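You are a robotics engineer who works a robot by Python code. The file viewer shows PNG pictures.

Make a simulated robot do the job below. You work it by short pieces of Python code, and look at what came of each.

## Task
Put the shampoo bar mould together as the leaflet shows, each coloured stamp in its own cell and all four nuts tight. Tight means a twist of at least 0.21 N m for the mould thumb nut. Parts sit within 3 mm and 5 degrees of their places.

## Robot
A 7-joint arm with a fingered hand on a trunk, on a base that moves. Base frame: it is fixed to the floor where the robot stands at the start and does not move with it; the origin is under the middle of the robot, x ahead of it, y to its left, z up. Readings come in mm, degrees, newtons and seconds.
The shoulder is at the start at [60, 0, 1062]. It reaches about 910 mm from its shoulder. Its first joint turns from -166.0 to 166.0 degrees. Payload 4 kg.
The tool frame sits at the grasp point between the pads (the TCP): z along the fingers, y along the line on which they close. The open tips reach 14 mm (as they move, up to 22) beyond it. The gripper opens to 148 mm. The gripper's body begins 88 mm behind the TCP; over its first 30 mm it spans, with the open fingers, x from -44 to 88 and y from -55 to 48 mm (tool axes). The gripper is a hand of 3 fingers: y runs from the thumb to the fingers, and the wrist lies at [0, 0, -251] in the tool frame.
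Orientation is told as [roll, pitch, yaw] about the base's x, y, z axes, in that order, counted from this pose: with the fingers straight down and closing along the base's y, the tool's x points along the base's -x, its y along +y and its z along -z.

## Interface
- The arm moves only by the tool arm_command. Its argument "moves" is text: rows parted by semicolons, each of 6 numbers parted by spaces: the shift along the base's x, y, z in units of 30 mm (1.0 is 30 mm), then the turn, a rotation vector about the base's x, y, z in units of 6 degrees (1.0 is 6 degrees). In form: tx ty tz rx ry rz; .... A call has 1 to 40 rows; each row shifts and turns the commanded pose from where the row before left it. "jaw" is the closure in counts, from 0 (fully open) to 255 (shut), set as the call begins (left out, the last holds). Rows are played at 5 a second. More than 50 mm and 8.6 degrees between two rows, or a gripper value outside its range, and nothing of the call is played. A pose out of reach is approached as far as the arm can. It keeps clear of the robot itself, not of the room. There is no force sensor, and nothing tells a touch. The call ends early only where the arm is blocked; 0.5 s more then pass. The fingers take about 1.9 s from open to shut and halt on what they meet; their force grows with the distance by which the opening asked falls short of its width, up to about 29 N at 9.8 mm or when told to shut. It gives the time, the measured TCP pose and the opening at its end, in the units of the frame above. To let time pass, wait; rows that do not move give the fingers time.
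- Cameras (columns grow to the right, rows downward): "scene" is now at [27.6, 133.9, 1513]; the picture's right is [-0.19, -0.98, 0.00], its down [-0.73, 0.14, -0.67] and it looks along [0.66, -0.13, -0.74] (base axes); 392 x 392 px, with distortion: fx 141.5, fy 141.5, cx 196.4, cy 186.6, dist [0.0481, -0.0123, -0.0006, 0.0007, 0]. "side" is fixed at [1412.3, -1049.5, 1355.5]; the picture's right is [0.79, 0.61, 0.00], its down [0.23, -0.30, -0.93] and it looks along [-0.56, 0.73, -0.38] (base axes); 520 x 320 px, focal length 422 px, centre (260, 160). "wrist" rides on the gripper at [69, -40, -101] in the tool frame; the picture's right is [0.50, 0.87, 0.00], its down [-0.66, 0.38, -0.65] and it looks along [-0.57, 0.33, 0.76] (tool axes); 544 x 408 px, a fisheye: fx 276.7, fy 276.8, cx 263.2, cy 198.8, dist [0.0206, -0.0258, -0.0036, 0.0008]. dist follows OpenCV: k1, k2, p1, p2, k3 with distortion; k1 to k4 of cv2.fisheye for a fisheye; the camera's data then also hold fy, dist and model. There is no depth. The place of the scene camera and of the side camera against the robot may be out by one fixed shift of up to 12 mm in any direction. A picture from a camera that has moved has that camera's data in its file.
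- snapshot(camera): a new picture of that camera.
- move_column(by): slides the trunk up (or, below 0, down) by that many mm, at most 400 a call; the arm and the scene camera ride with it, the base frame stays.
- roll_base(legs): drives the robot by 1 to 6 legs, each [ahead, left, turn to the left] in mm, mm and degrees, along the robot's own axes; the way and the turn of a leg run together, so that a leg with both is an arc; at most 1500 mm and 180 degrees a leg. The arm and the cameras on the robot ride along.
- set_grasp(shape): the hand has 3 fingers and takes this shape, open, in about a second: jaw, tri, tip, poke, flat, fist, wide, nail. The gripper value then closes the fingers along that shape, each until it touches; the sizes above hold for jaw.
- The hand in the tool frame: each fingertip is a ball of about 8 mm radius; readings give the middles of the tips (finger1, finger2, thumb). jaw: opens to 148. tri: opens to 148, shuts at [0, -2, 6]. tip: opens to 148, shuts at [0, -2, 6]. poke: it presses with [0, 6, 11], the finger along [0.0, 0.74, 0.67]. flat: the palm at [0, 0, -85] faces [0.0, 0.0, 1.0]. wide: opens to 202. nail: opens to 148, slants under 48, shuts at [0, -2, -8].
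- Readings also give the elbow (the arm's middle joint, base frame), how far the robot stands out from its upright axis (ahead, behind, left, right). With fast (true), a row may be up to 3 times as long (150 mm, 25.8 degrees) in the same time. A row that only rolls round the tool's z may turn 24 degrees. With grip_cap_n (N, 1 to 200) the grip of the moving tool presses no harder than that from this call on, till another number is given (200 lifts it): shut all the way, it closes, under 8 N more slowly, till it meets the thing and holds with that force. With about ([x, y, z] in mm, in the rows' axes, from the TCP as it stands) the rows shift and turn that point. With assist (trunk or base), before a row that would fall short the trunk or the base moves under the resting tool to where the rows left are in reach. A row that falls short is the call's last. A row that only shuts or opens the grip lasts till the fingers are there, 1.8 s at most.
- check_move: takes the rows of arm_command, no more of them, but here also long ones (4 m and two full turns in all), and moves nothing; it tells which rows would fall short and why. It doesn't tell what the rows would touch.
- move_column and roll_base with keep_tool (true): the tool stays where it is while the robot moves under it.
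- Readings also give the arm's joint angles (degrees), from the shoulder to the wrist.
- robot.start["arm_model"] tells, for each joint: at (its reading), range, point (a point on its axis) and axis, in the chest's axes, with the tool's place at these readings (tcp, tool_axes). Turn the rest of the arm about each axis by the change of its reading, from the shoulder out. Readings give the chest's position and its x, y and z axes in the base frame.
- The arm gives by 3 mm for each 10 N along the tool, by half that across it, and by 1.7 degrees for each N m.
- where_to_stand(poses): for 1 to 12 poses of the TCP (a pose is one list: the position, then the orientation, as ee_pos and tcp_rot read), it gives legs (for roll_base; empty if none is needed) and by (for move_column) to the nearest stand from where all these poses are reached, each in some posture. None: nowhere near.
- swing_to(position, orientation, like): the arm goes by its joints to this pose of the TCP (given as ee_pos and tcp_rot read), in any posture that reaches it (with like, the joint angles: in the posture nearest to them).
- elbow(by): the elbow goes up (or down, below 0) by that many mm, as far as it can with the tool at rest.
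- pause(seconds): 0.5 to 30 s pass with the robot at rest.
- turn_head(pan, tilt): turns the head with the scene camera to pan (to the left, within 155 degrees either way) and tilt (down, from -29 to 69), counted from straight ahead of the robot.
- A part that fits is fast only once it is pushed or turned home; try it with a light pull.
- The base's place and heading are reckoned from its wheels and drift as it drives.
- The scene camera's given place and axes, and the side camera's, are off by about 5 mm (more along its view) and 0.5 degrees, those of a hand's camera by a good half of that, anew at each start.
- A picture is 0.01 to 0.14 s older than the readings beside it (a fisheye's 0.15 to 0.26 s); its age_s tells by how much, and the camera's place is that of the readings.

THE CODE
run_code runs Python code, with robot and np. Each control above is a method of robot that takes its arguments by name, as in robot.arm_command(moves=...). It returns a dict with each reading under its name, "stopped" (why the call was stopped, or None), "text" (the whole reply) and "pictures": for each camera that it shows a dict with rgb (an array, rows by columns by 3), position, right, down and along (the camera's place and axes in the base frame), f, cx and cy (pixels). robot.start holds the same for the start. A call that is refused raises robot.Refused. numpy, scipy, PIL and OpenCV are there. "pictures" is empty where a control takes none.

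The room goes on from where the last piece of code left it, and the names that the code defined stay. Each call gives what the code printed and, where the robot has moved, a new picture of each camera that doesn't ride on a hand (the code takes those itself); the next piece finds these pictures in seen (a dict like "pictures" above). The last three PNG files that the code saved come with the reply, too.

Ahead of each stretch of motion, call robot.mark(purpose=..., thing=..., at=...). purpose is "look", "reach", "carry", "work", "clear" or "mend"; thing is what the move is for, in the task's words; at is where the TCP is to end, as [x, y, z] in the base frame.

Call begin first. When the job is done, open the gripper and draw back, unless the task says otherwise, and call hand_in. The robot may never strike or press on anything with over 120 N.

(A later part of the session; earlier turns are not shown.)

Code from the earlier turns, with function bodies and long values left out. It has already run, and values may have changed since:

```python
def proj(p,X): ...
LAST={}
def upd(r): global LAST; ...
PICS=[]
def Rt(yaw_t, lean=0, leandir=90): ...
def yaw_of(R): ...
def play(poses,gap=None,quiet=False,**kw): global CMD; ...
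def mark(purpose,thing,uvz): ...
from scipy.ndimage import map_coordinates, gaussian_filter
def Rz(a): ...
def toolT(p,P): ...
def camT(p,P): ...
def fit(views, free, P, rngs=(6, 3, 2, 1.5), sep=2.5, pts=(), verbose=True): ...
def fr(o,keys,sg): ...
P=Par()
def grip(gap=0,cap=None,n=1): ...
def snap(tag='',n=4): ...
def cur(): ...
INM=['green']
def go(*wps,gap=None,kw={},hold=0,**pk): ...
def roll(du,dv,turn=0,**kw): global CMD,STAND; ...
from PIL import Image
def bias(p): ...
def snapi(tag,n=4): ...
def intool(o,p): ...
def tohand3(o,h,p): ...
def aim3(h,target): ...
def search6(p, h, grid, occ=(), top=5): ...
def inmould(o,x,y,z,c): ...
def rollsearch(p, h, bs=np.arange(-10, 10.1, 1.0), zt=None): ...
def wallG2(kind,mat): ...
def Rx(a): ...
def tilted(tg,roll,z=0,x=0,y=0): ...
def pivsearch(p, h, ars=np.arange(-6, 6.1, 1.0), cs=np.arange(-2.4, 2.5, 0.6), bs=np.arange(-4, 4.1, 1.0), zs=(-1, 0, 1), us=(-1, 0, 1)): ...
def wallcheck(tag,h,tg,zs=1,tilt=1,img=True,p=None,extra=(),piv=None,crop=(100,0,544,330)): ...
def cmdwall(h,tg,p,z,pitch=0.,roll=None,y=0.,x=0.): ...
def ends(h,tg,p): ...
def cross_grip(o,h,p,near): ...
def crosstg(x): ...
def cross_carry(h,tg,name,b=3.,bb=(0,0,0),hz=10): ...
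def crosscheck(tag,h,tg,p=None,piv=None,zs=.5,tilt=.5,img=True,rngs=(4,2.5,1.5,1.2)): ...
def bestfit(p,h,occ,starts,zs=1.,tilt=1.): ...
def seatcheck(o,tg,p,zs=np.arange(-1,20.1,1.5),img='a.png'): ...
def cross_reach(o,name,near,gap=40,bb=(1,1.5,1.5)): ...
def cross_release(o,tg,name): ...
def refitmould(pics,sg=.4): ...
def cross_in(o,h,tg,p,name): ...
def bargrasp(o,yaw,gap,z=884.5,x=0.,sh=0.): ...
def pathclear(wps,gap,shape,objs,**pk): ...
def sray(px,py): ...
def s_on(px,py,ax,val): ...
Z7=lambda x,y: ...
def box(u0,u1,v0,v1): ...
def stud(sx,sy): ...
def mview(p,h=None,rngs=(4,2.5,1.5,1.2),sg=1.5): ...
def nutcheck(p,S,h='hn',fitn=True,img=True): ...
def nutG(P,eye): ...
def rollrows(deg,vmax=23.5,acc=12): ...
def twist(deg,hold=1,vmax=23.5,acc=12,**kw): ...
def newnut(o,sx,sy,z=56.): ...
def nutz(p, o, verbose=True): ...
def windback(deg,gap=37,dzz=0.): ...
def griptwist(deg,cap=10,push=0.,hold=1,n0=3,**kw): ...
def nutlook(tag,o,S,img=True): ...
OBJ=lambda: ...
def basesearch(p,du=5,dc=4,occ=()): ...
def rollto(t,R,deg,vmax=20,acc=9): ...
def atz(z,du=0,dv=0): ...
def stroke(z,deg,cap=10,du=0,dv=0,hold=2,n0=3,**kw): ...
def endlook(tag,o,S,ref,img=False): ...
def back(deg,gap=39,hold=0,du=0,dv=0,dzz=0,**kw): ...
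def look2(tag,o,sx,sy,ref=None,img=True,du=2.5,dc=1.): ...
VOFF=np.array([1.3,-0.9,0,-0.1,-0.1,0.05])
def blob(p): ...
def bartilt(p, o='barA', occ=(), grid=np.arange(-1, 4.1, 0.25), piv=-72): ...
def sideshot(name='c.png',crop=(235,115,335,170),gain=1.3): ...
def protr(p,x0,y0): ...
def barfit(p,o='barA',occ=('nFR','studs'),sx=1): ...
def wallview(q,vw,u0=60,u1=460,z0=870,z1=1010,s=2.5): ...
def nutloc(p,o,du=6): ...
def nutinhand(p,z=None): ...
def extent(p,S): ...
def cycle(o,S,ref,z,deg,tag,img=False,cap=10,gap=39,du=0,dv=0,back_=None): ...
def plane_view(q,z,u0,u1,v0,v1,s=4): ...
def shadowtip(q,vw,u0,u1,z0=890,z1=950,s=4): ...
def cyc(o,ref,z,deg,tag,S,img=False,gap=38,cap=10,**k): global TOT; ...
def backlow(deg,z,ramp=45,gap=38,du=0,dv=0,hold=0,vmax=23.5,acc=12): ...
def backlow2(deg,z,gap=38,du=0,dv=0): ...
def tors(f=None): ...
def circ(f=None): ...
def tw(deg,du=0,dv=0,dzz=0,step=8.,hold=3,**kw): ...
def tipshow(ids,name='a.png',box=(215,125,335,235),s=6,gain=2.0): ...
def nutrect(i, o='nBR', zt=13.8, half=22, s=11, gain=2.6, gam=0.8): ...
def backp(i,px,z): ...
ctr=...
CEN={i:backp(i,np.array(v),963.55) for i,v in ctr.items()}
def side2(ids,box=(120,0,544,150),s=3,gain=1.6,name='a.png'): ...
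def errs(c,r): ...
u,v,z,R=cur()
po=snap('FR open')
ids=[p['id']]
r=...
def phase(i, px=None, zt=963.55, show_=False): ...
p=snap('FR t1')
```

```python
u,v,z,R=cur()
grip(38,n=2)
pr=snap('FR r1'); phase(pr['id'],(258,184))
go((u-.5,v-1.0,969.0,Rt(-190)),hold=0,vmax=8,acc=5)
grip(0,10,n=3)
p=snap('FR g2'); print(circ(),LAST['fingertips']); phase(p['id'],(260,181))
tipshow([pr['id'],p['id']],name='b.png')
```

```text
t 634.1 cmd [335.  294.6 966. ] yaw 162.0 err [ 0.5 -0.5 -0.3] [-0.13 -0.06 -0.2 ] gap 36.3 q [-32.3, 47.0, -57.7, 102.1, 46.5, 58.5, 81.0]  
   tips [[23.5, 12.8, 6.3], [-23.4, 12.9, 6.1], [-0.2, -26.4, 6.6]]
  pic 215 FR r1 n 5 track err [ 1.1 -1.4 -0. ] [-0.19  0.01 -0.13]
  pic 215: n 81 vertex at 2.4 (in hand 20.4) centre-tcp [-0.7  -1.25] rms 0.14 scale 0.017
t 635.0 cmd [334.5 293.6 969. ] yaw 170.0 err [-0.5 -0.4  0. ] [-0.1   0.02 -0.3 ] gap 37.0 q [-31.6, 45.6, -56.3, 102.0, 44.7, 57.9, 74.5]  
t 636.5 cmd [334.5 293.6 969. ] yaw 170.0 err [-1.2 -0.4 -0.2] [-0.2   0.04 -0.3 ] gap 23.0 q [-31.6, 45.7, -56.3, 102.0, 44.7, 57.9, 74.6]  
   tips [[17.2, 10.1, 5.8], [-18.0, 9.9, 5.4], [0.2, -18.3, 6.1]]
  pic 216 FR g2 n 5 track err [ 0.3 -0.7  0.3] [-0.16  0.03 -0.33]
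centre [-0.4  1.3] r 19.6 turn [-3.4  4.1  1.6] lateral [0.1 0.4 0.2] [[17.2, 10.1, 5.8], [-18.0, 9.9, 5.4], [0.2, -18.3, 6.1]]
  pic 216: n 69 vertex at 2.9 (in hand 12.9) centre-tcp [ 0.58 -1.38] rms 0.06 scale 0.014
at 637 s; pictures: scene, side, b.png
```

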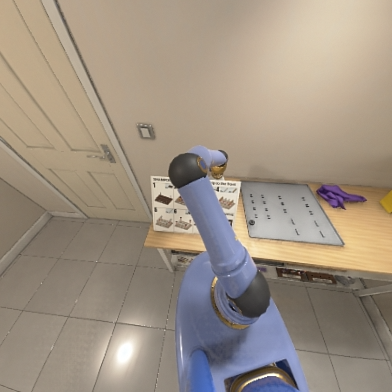

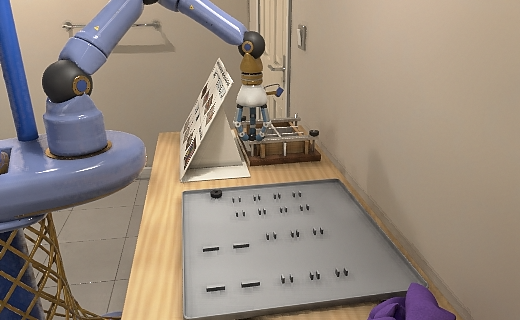

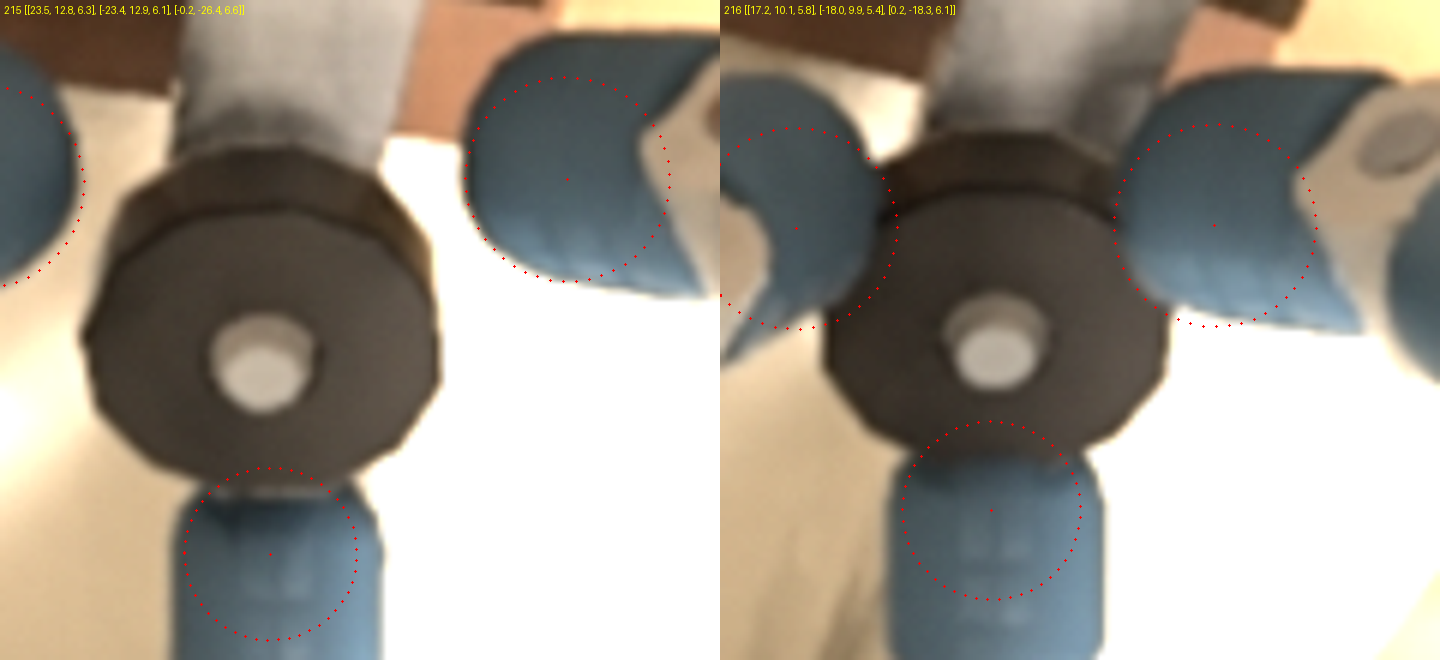

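```python
def yawerr():
    e,er,ef,erf=errs(CMD,LAST); return round((er[2]+erf[2])/2,2)
y0=yawerr()
tw(-14,step=7)
p=snap('FR t2'); print(circ(),LAST['fingertips'],'yaw err',y0,'->',yawerr()); phase(p['id'],(260,181))
tipshow([216,p['id']],name='b.png')
```

```text
t 638.1 cmd [334.5 293.6 969. ] yaw 156.0 err [-0.1  0.1  0.5] [ 0.14 -0.17  0.4 ] gap 23.0 q [-33.3, 47.0, -58.7, 102.4, 46.9, 58.6, 86.4]  
  pic 217 FR t2 n 5 track err [ 0.1 -1.2  0.2] [ 0.17 -0.17  0.41]
centre [0.5 1. ] r 20.1 turn [-11.7  -3.2  -0.9] lateral [-3.5 -2.2  0.2] [[19.6, 7.3, 4.6], [-16.3, 12.0, 4.4], [0.2, -19.1, 7.0]] yaw err -0.34 -> 0.43
  pic 217: n 71 vertex at 1.3 (in hand 25.3) centre-tcp [ 0.83 -0.77] rms 0.31 scale 0.012
at 638 s; pictures: scene, side, b.png
```

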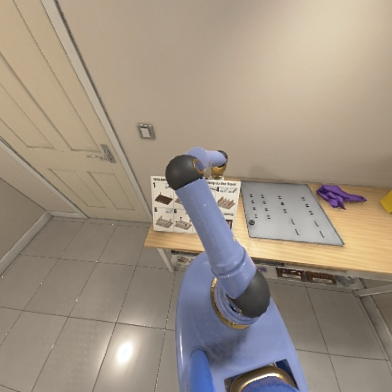

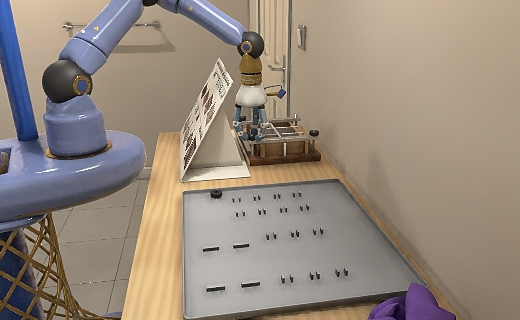

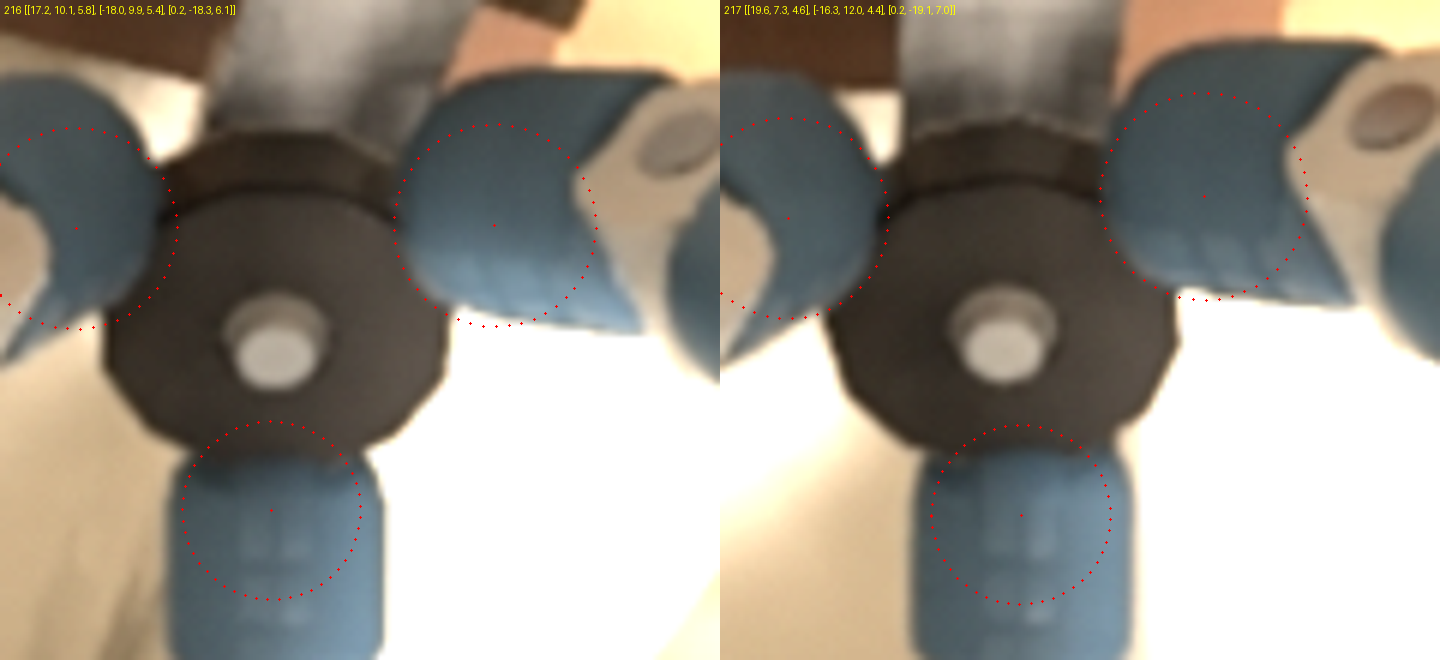

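```python
tw(-6,step=6)
pl=snap('FR t3'); yl=yawerr(); print(circ(),LAST['fingertips'],'yaw err',yl); phase(pl['id'],(262,180))
grip(38,n=2)
pr=snap('FR r3'); print(circ(),'yaw err',yawerr()); phase(pr['id'],(261,181))
tipshow([pl['id'],pr['id']],name='b.png')
def relyaw(pa,pb,occ):
    out=[]
    for p_ in (pa,pb):
        n='v%d'%p_['id']
        for k,v_ in zip('uvzabc',VOFF): P[n+'.'+k]=v_
        pr_={n+'.'+x:P[n+'.'+x] for x in 'uvzabc'}
        fit([(p_,OBJ(),[x for x in INM if x not in OBJ()])],{**fr(n,'uvz',3),**fr(n,'ab',.25),**fr(n,'c',1.5)},P,rngs=(4,2.5,1.5,1.2),sep=2.5,prior0=pr_,verbose=False)
        t,R=toolT(p_,P); out.append([*t,np.degrees(np.arctan2(R[1,0],R[0,0]))])
    d=np.array(out[0])-np.array(out[1]); print('  loaded - free:',d.round(2),'torque %.2f N m'%(d[3]/1.7)); return d
relyaw(pl,pr,['nFR'])
```

```text
t 639.2 cmd [334.5 293.6 969. ] yaw 150.0 err [-0.1  0.5  0.5] [0.27 0.07 0.3 ] gap 22.7 q [-34.3, 48.2, -60.7, 102.5, 48.9, 59.8, 91.1]  
  pic 218 FR t3 n 5 track err [ 0.6 -0.3  0.3] [0.28 0.03 0.32]
centre [-0.1  0.7] r 19.8 turn [-6.5 -0.7  0.8] lateral [-1.6 -0.8  0.2] [[18.1, 8.6, 4.3], [-17.1, 10.8, 5.0], [0.2, -19.1, 7.0]] yaw err 0.31
  pic 218: n 72 vertex at 23.5 (in hand 23.5) centre-tcp [ 0.7  -0.99] rms 0.35 scale 0.015
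t 640.6 cmd [334.5 293.6 969. ] yaw 150.0 err [ 0.9 -1.4 -0.1] [ 0.22 -0.01 -0.2 ] gap 38.5 q [-34.3, 48.3, -60.8, 102.5, 48.9, 59.9, 91.5]  
   tips [[22.6, 13.6, 5.2], [-22.3, 12.5, 6.5], [-0.2, -26.7, 5.6]]
  pic 219 FR r3 n 5 track err [ 1.2 -1.4  0. ] [ 0.2  -0.03 -0.15]
centre [ 0.5 -0.5] r 26.2 turn [ 2.5  0.3 -1.5] lateral [ 0.5  0.3 -0.2] yaw err -0.17
  pic 219: n 91 vertex at 25.6 (in hand 25.6) centre-tcp [-0.05 -0.71] rms 0.11 scale 0.022
  loaded - free: [-0.72 -0.04 -0.08  0.47] torque 0.28 N m
at 641 s; pictures: scene, side, b.png
```

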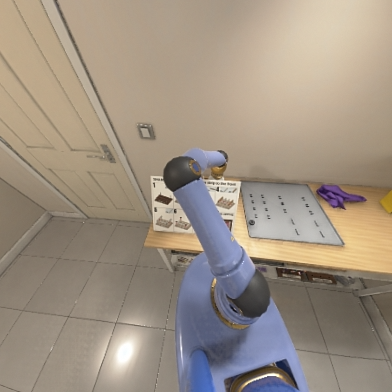

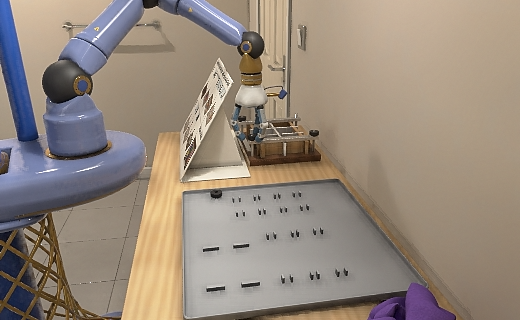

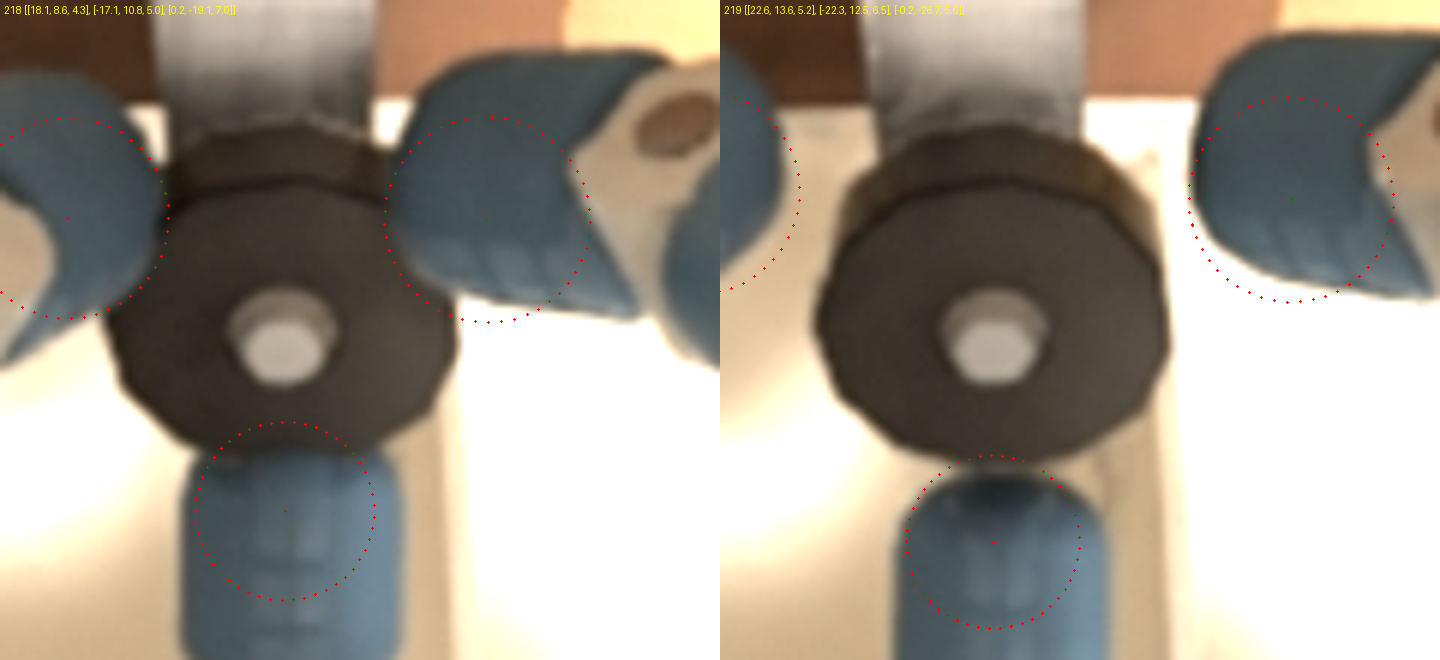

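```python
def tighten(o,deg,cap,z=None,du=0,dv=0,px=(261,180),step=8.,rel=True):
    t=atz(cur()[2] if z is None else z,du,dv); R=CMD[1]
    ps=[(t,R)]*3+[(t,Rz(a)@R) for a in rollrows(deg,step,5)]
    play(ps+[ps[-1]]*3,0,grip_cap_n=cap)
    pl=snap(o+' load'); yl=yawerr(); print(circ(),LAST['fingertips'],'yaw err',yl); phase(pl['id'],px)
    if not rel: tipshow([pl['id']],name='b.png'); return pl
    return release(o,pl,px)
def release(o,pl,px=(261,180)):
    yl=yawerr(); grip(38,n=2)
    pr=snap(o+' free'); print('   yaw err',yl,'->',yawerr()); phase(pr['id'],px)
    tipshow([pl['id'],pr['id']],name='b.png'); relyaw(pl,pr,[o]); return pr
pl=tighten('nFR',-28,15,z=970.0,dv=-.3,rel=False)
```

```text
t 643.3 cmd [334.5 293.3 970. ] yaw 122.0 err [ 1.3  0.  -1.2] [0.08 0.05 0.6 ] gap 24.6 q [-36.1, 51.3, -65.0, 102.3, 52.8, 62.8, 116.1]  
  pic 220 nFR load n 5 track err [ 1.5 -0.3 -0.2] [0.14 0.07 0.58]
centre [-1.5 -0.3] r 19.8 turn [ -8.2 -11.7   2.7] lateral [-2.3 -3.  -0.6] [[16.8, 7.1, 4.9], [-16.3, 12.9, 4.7], [-0.6, -20.0, 6.4]] yaw err 0.61
  pic 220: n 74 vertex at 24.8 (in hand 22.8) centre-tcp [-1.43 -1.12] rms 0.18 scale 0.016
at 643 s; pictures: scene, side, b.png
```

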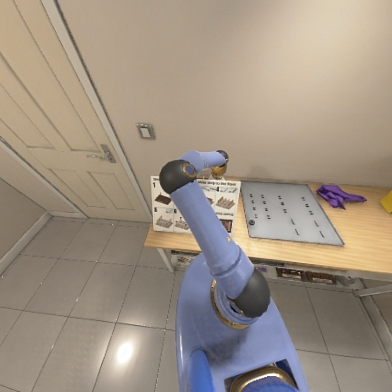

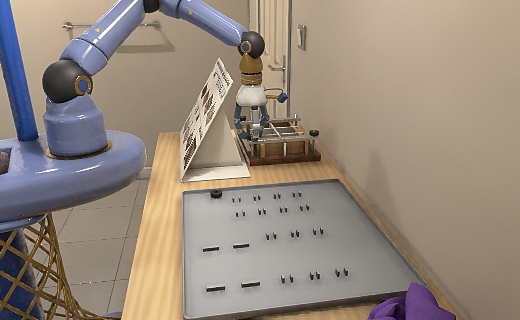

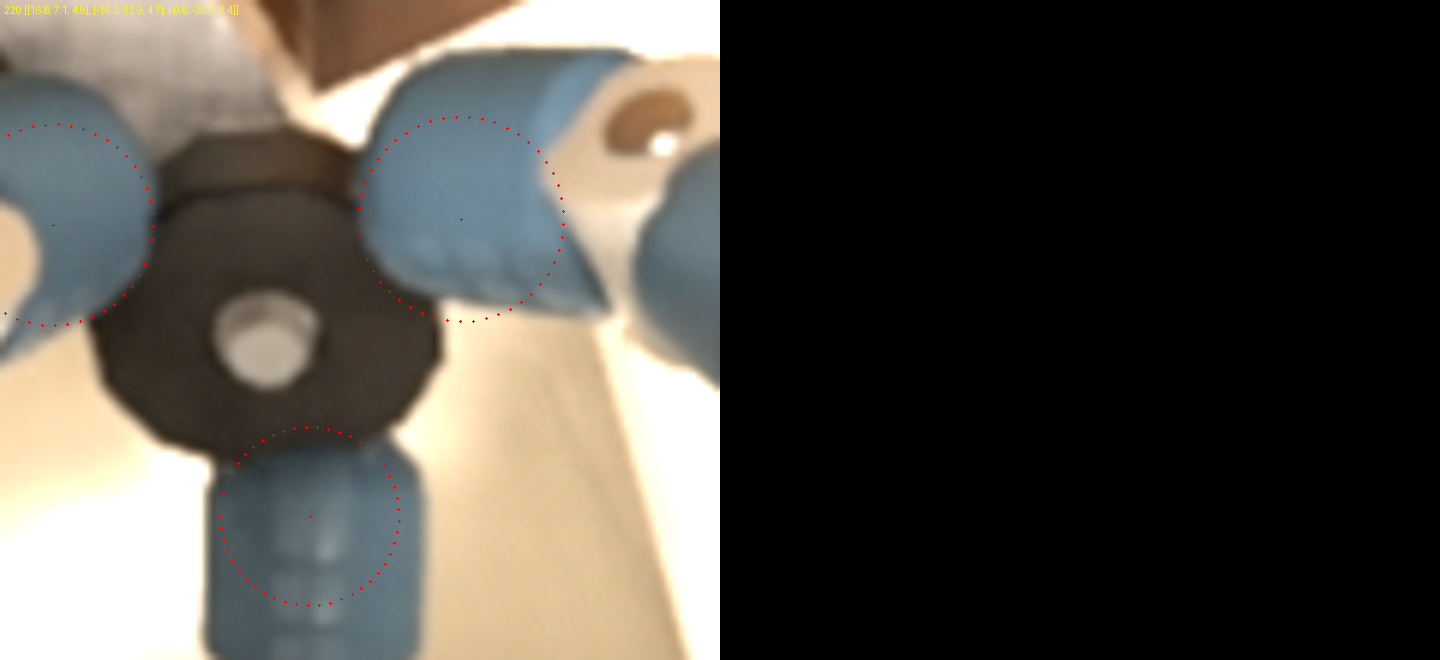

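```python
pr=release('nFR',pl,(260,180))
out=Image.new('RGB',(484*3,484*2))
for j,i in enumerate([215,217,218,219,220,221]): out.paste(nutrect(i),((j%3)*484,(j//3)*484))
out.save('a.png')
```

```text
t 644.6 cmd [334.5 293.3 970. ] yaw 122.0 err [ 1.3  0.  -1.4] [0.22 0.02 0.1 ] gap 37.1 q [-36.2, 51.4, -65.1, 102.3, 52.9, 62.8, 116.6]  
   tips [[23.0, 12.5, 5.6], [-22.4, 12.9, 6.0], [-0.2, -27.5, 5.9]]
  pic 221 nFR free n 5 track err [ 1.5  0.1 -0.6] [ 0.19 -0.    0.08]
   yaw err 0.61 -> 0.11
  pic 221: n 89 vertex at 23.0 (in hand 21.0) centre-tcp [-1.5  -0.99] rms 0.09 scale 0.018
  loaded - free: [-0.13 -0.11  0.23  0.45] torque 0.27 N m
at 645 s; pictures: scene, side, b.png, a.png
```

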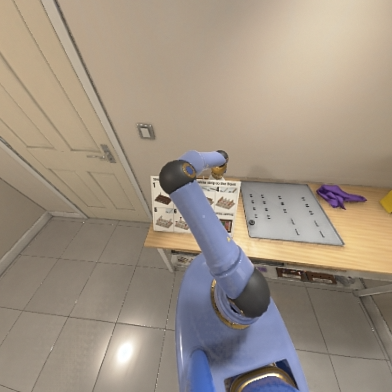

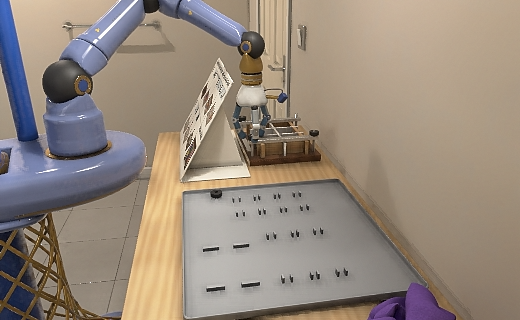

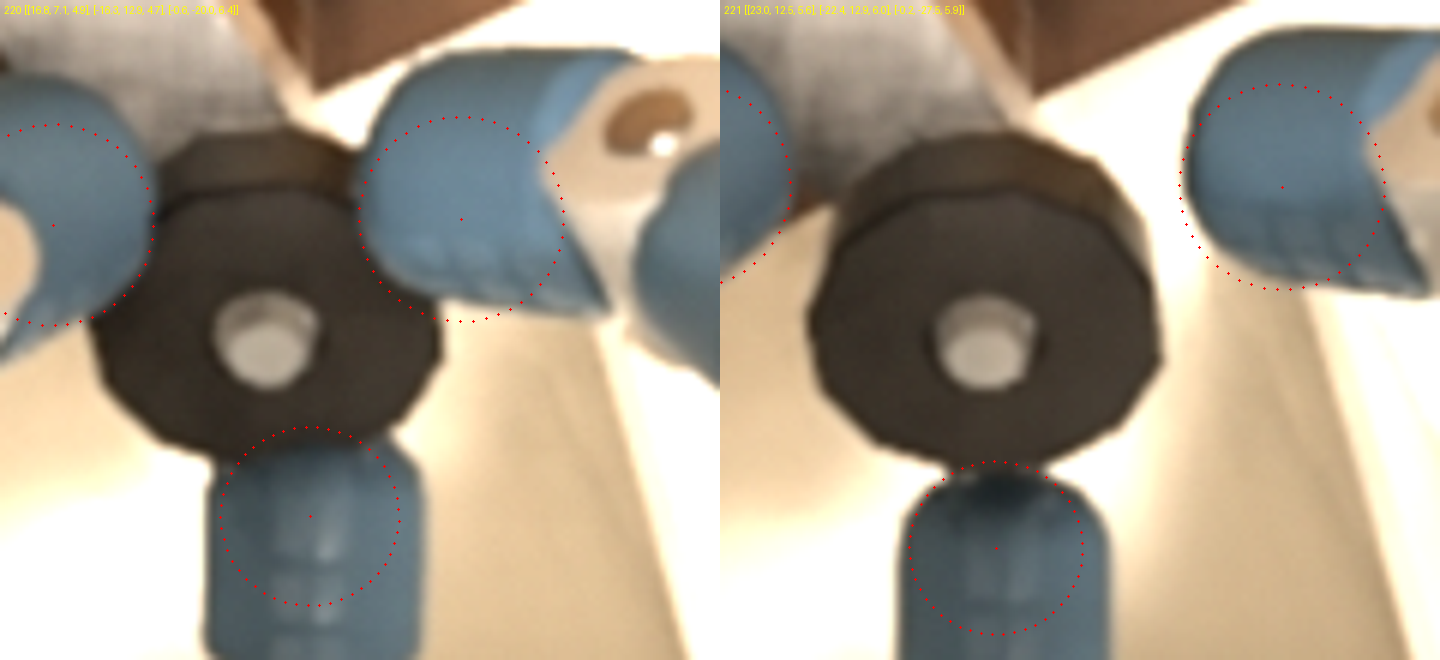

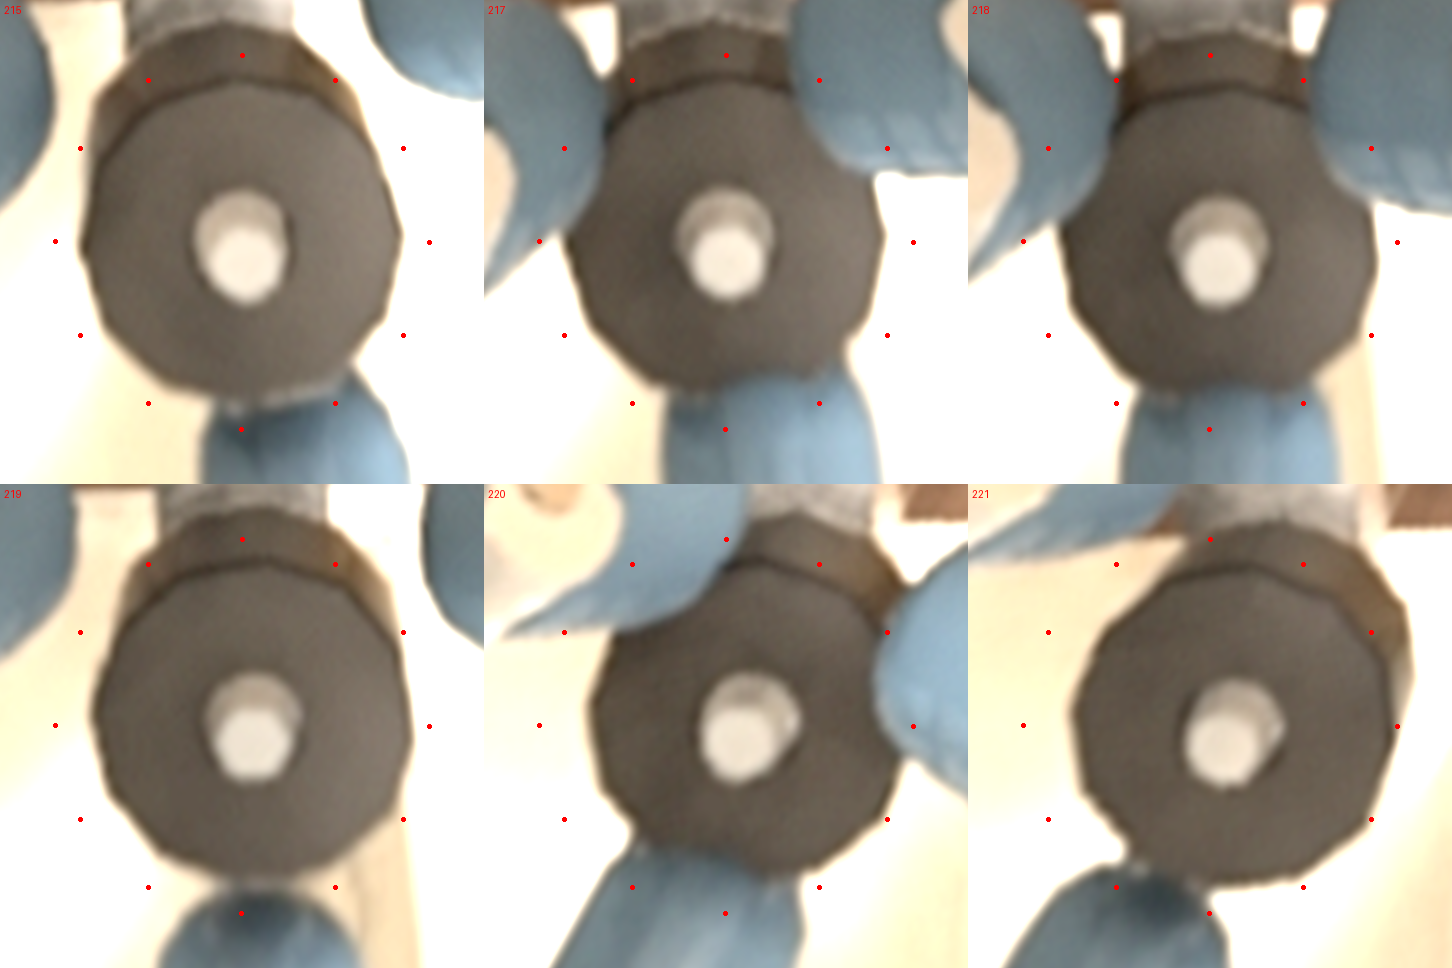

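```python
n='v%d'%pr['id']
for k,v_ in zip('uvzabc',VOFF): P[n+'.'+k]=v_
basesearch(pr,du=3,dc=1.5,occ=['nFR']); SB=stud(1,1); print(SB)
u,v,z,R=cur()
wps=[(u,v+1,990,R),(u-2,v+70,996,Rt(-165)),(329.3,478,988,Rt(-58)),(329.3,481.6,978,Rt(-56))]
pathclear(wps,38,'jaw',['nFR','barA','nBR'])
mark('clear','thumb nut 1 (front right)',(u,v+1,990))
mark('reach','thumb nut 3 (back right)',(329.3,481.6,970.3))
go(*wps,hold=2,blend=12)
p,off,g=look2('BR over','nBR',1,1); print(stud(1,1))
```

```text
base [234.68 383.67   1.62] score 0.58
[330.92 481.22 899.52]
26 rows; path clear [(5.4, 'nFR', 'f0.2', [335.0, 294.0, 978.0]), (5.8, 'nBR', 'f2.2', [329.0, 482.0, 978.0]), (6.8, 'WALL', 'f1.0', [329.0, 482.0, 978.0]), (13.9, 'barA', 'f2.2', [329.0, 482.0, 978.0]), (32.8, 'leaftop', 'body-160', [335.0, 294.0, 978.0])]
t 650.3 cmd [329.3 481.6 978. ] yaw -56.0 err [-0.3 -0.8  1.1] [-0.06  0.08  0.2 ] gap 37.1 q [4.6, 70.8, -25.1, 27.4, 23.8, 84.3, -33.2]  
  pic 222 BR over n 5 track err [-0.  -0.9 -0.2] [-0.12  0.08  0.17]
   base [234.26 382.8    1.62] score 0.56
   nBR pic 222: gap to bar 0.06  c 19.0  in-hand c 14.7  z in hand -27.96 score 0.67
   tcp-stud [ 0.06 -0.58] z 977.78 [[23.0, 12.5, 5.6], [-22.4, 12.9, 6.0], [-0.2, -27.5, 5.9]]
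[330.51 480.35 899.52]
at 650 s; pictures: scene, side, a.png
```

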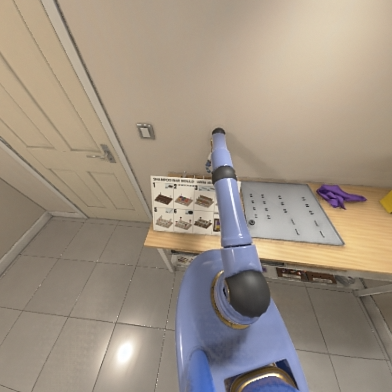

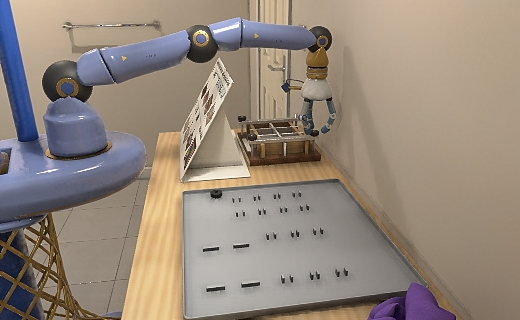

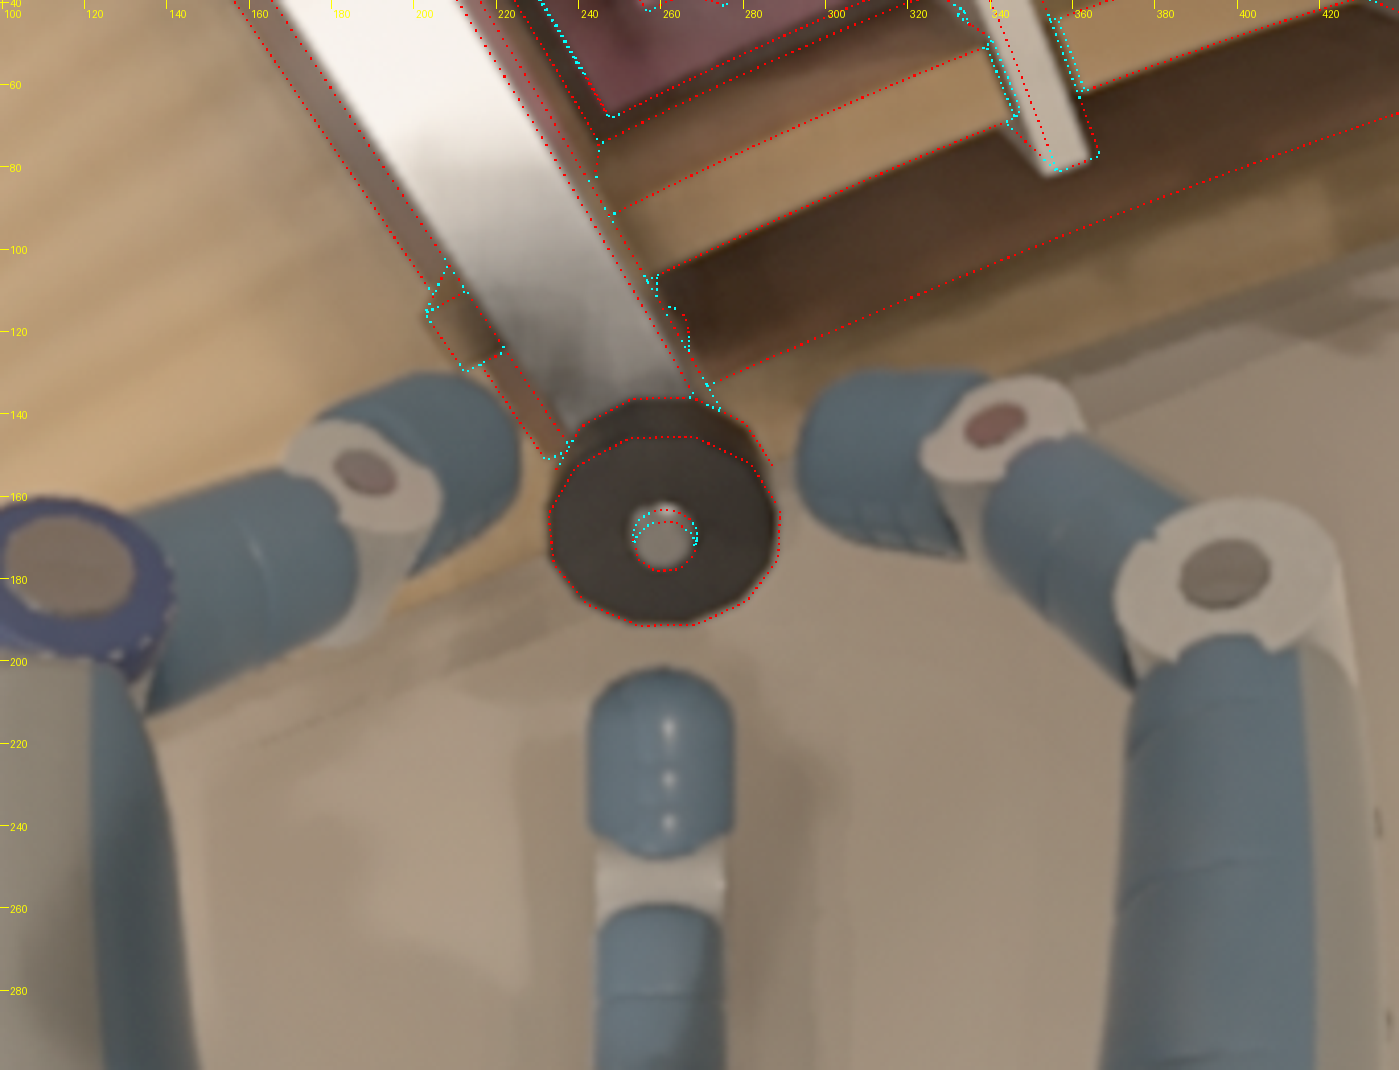

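```python
phase(p['id'],(260,169))
u,v,z,R=cur()
go((u,v+.2,970.3,R),vmax=6,acc=5)
mark('work','thumb nut 3 (back right): tighten',cur()[:3])
y0=yawerr()
pl=tighten('nBR',-26,16,rel=False); print('before',y0)
```

```text
pic 222: n 102 vertex at 17.5 (in hand 13.5) centre-tcp [0.25 0.39] rms 0.07 scale 0.010
t 651.2 cmd [329.3 481.8 970.3] yaw -56.0 err [-0.8 -0.7 -1.9] [-0.11  0.17  0.1 ] gap 37.1 q [4.4, 71.1, -24.9, 28.5, 23.8, 82.9, -33.4]  
t 654.3 cmd [329.3 481.8 970.3] yaw -82.0 err [-1.  -1.3 -3.4] [0.  0.  0.5] gap 24.5 q [3.6, 71.0, -27.2, 29.4, 25.8, 82.7, -8.4]  
  pic 223 nBR load n 5 track err [-0.8 -1.  -3. ] [-0.05 -0.02  0.49]
centre [-0.5 -1.2] r 19.4 turn [ -8.3 -13.2   2.3] lateral [-3.6 -3.2  0.3] [[17.5, 6.0, 5.2], [-14.6, 12.1, 6.5], [0.3, -20.5, 6.1]] yaw err 0.51
  pic 223: n 75 vertex at 15.5 (in hand 7.5) centre-tcp [ 0.83 -0.17] rms 0.26 scale 0.012
before 0.09
at 654 s; pictures: scene, side, b.png
```

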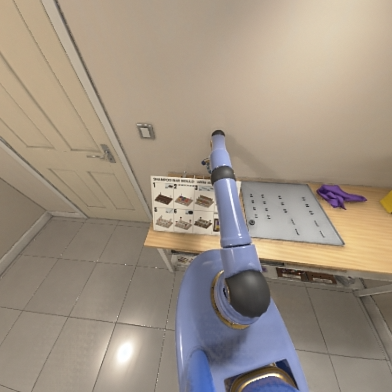

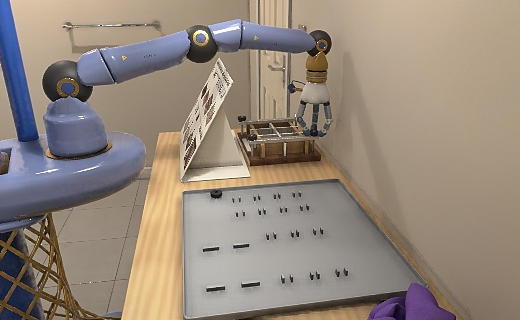

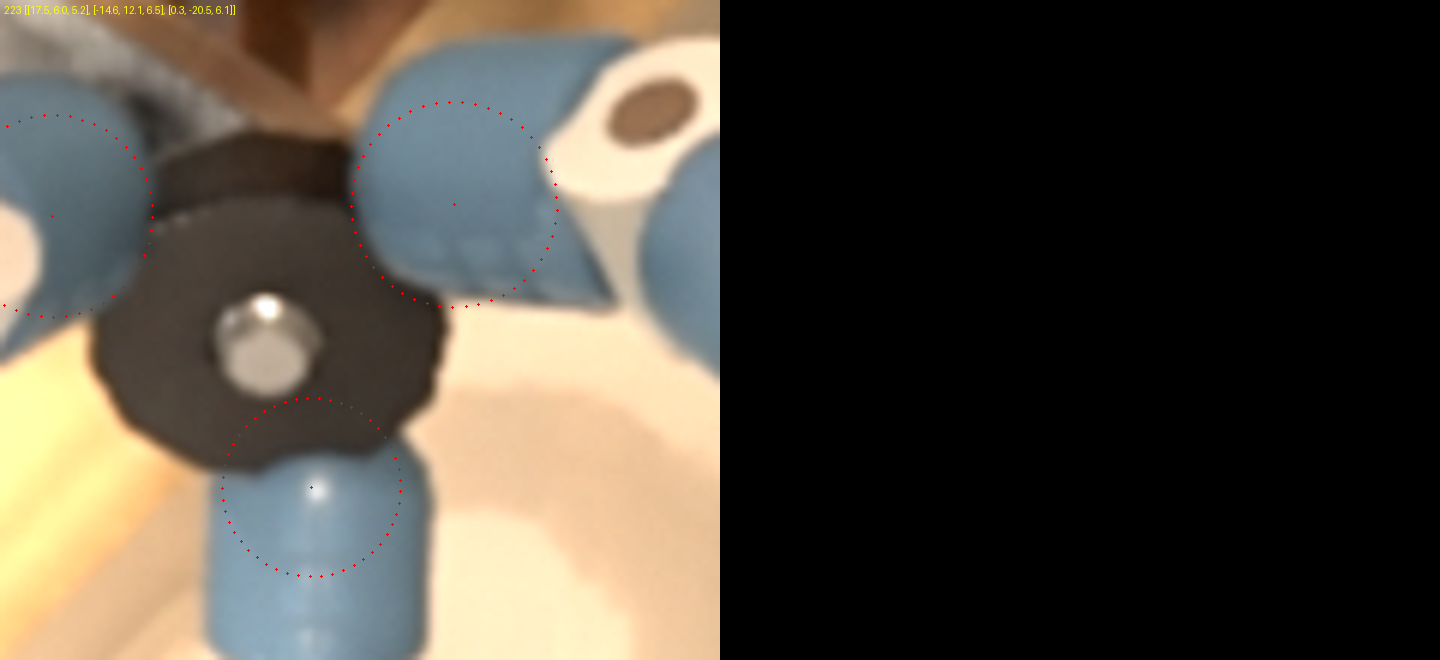

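```python
pr=release('nBR',pl,(260,181)); print(toolT(pr,P)[0],toolT(pl,P)[0])
```

```text
t 655.7 cmd [329.3 481.8 970.3] yaw -82.0 err [-0.1 -0.2 -1.1] [ 0.   0.  -0.1] gap 37.7 q [3.8, 71.1, -27.2, 28.9, 25.9, 83.0, -7.9]  
   tips [[24.4, 13.2, 6.8], [-21.6, 14.7, 5.1], [0.2, -27.0, 6.1]]
  pic 224 nBR free n 4 track err [ 0.8 -0.8 -1.5] [-0.03  0.02 -0.05]
   yaw err 0.51 -> -0.04
  pic 224: n 100 vertex at 15.5 (in hand 7.5) centre-tcp [-1.04 -0.71] rms 0.11 scale 0.012
  loaded - free: [-1.96 -0.63 -1.24  0.48] torque 0.28 N m
[332.6  480.73 968.34] [330.65 480.11 967.1 ]
at 656 s; pictures: scene, side, b.png
```

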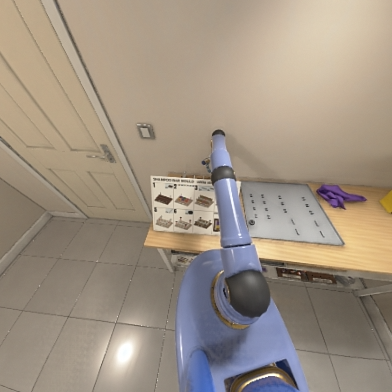

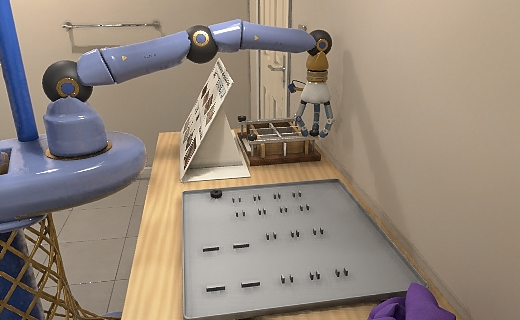

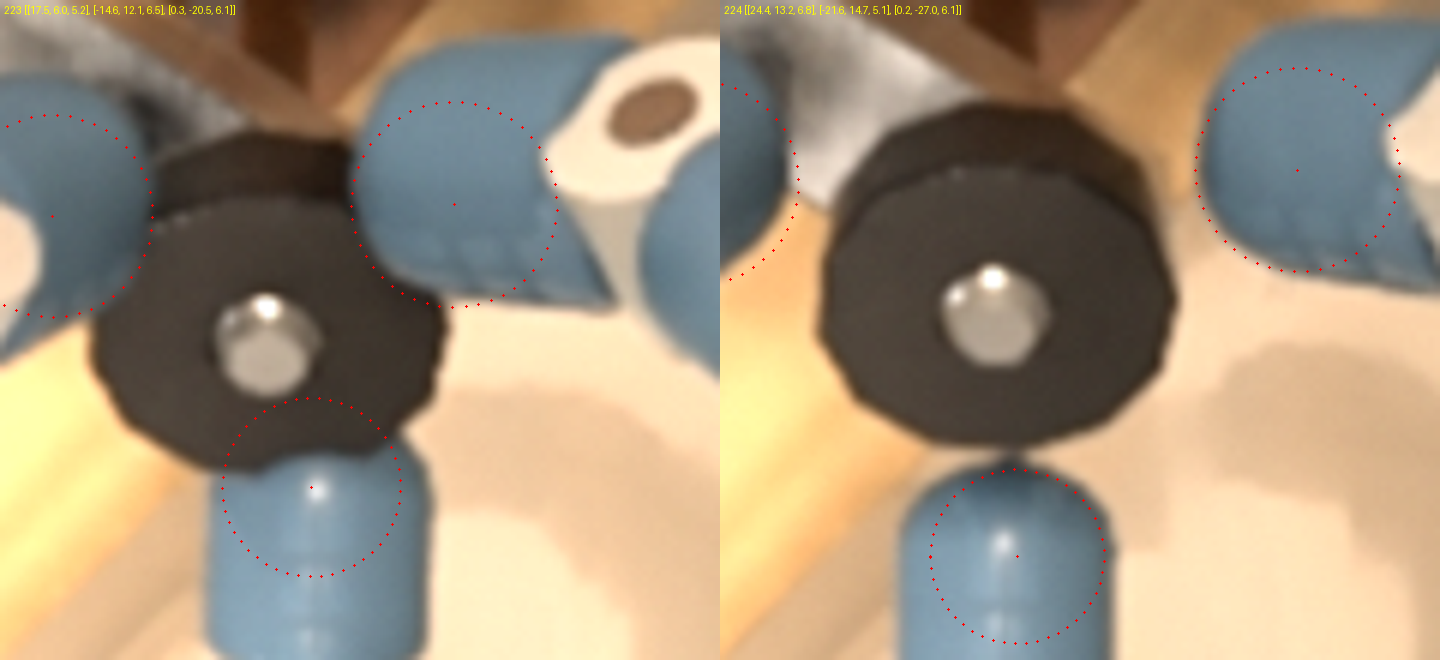

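```python
pl=tighten('nBR',-22,22,z=972.2,du=-1.0,dv=-.6,rel=False,px=(260,179))
```

```text
t 658.2 cmd [328.3 481.2 972.2] yaw -104.0 err [ 2.2 -0.8 -2.1] [0.17 0.27 0.4 ] gap 26.1 q [3.2, 70.5, -28.9, 30.6, 27.6, 82.4, 12.8]  
  pic 225 nBR load n 5 track err [ 2.8 -1.2 -2.9] [0.04 0.27 0.4 ]
centre [2.3 0.7] r 19.1 turn [-8.8 -6.6 -4.8] lateral [-3.5 -4.   0.7] [[20.1, 7.6, 4.5], [-13.0, 12.1, 5.6], [0.7, -18.3, 5.4]] yaw err 0.39
  pic 225: n 69 vertex at 15.0 (in hand 29.0) centre-tcp [-1.76  0.29] rms 0.10 scale 0.007
at 658 s; pictures: scene, side, b.png
```

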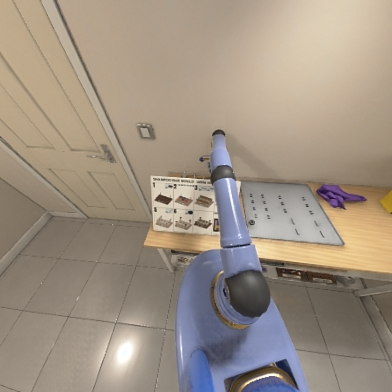

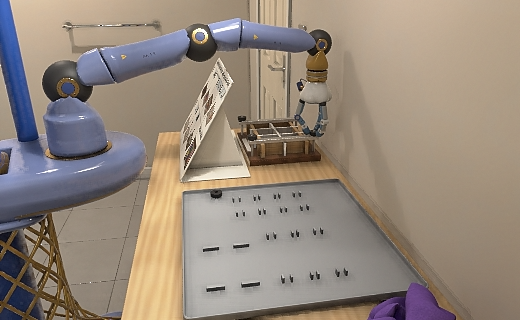

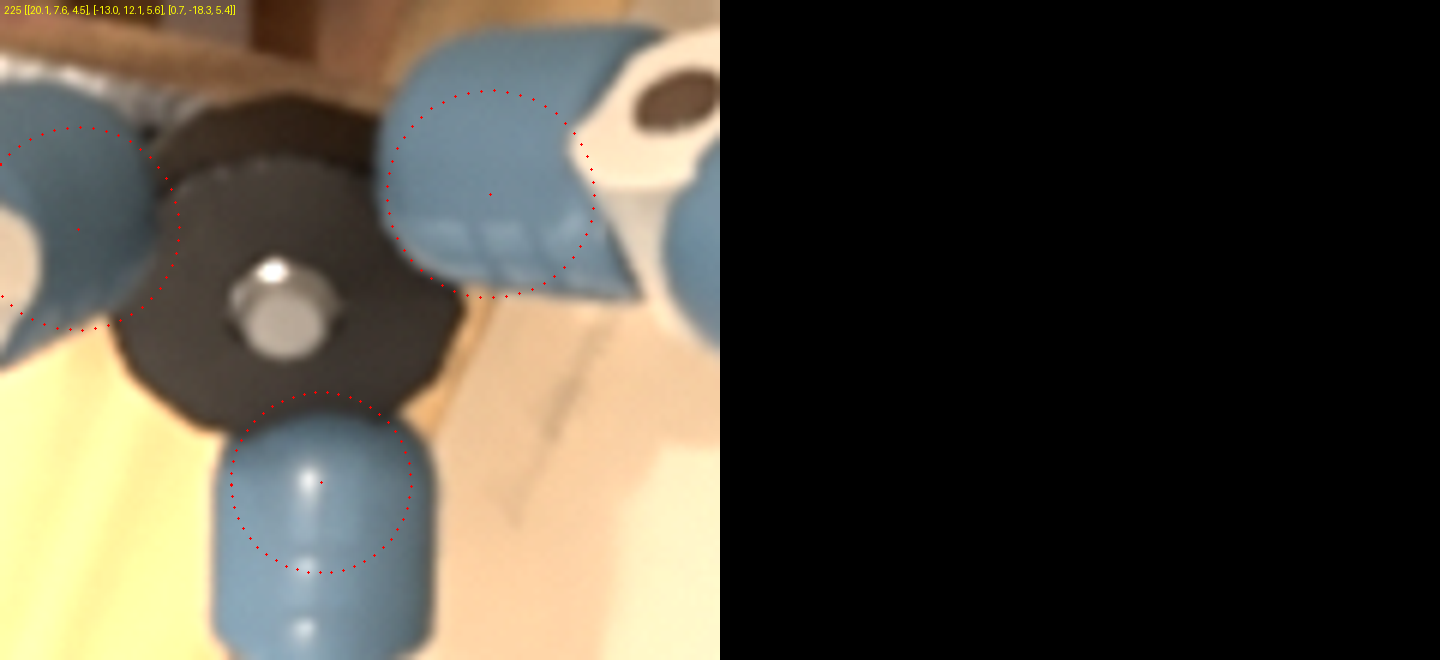

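```python
pr=release('nBR',pl,(260,179)); print(toolT(pr,P)[0],toolT(pl,P)[0])
```

```text
t 659.7 cmd [328.3 481.2 972.2] yaw -104.0 err [-0.5 -1.2 -1. ] [ 0.19  0.36 -0.1 ] gap 36.8 q [3.1, 70.4, -29.0, 30.5, 27.7, 82.4, 13.4]  
   tips [[22.8, 12.0, 6.2], [-23.2, 14.3, 6.1], [-0.6, -25.9, 6.4]]
  pic 226 nBR free n 5 track err [ 0.7 -1.3 -0.9] [ 0.16  0.35 -0.11]
   yaw err 0.39 -> -0.11
  pic 226: n 98 vertex at 13.3 (in hand 27.3) centre-tcp [0.73 0.05] rms 0.09 scale 0.019
  loaded - free: [ 2.12 -0.31 -1.34  0.4 ] torque 0.23 N m
[331.25 480.09 971.1 ] [333.37 479.78 969.77]
at 660 s; pictures: scene, side, b.png
```

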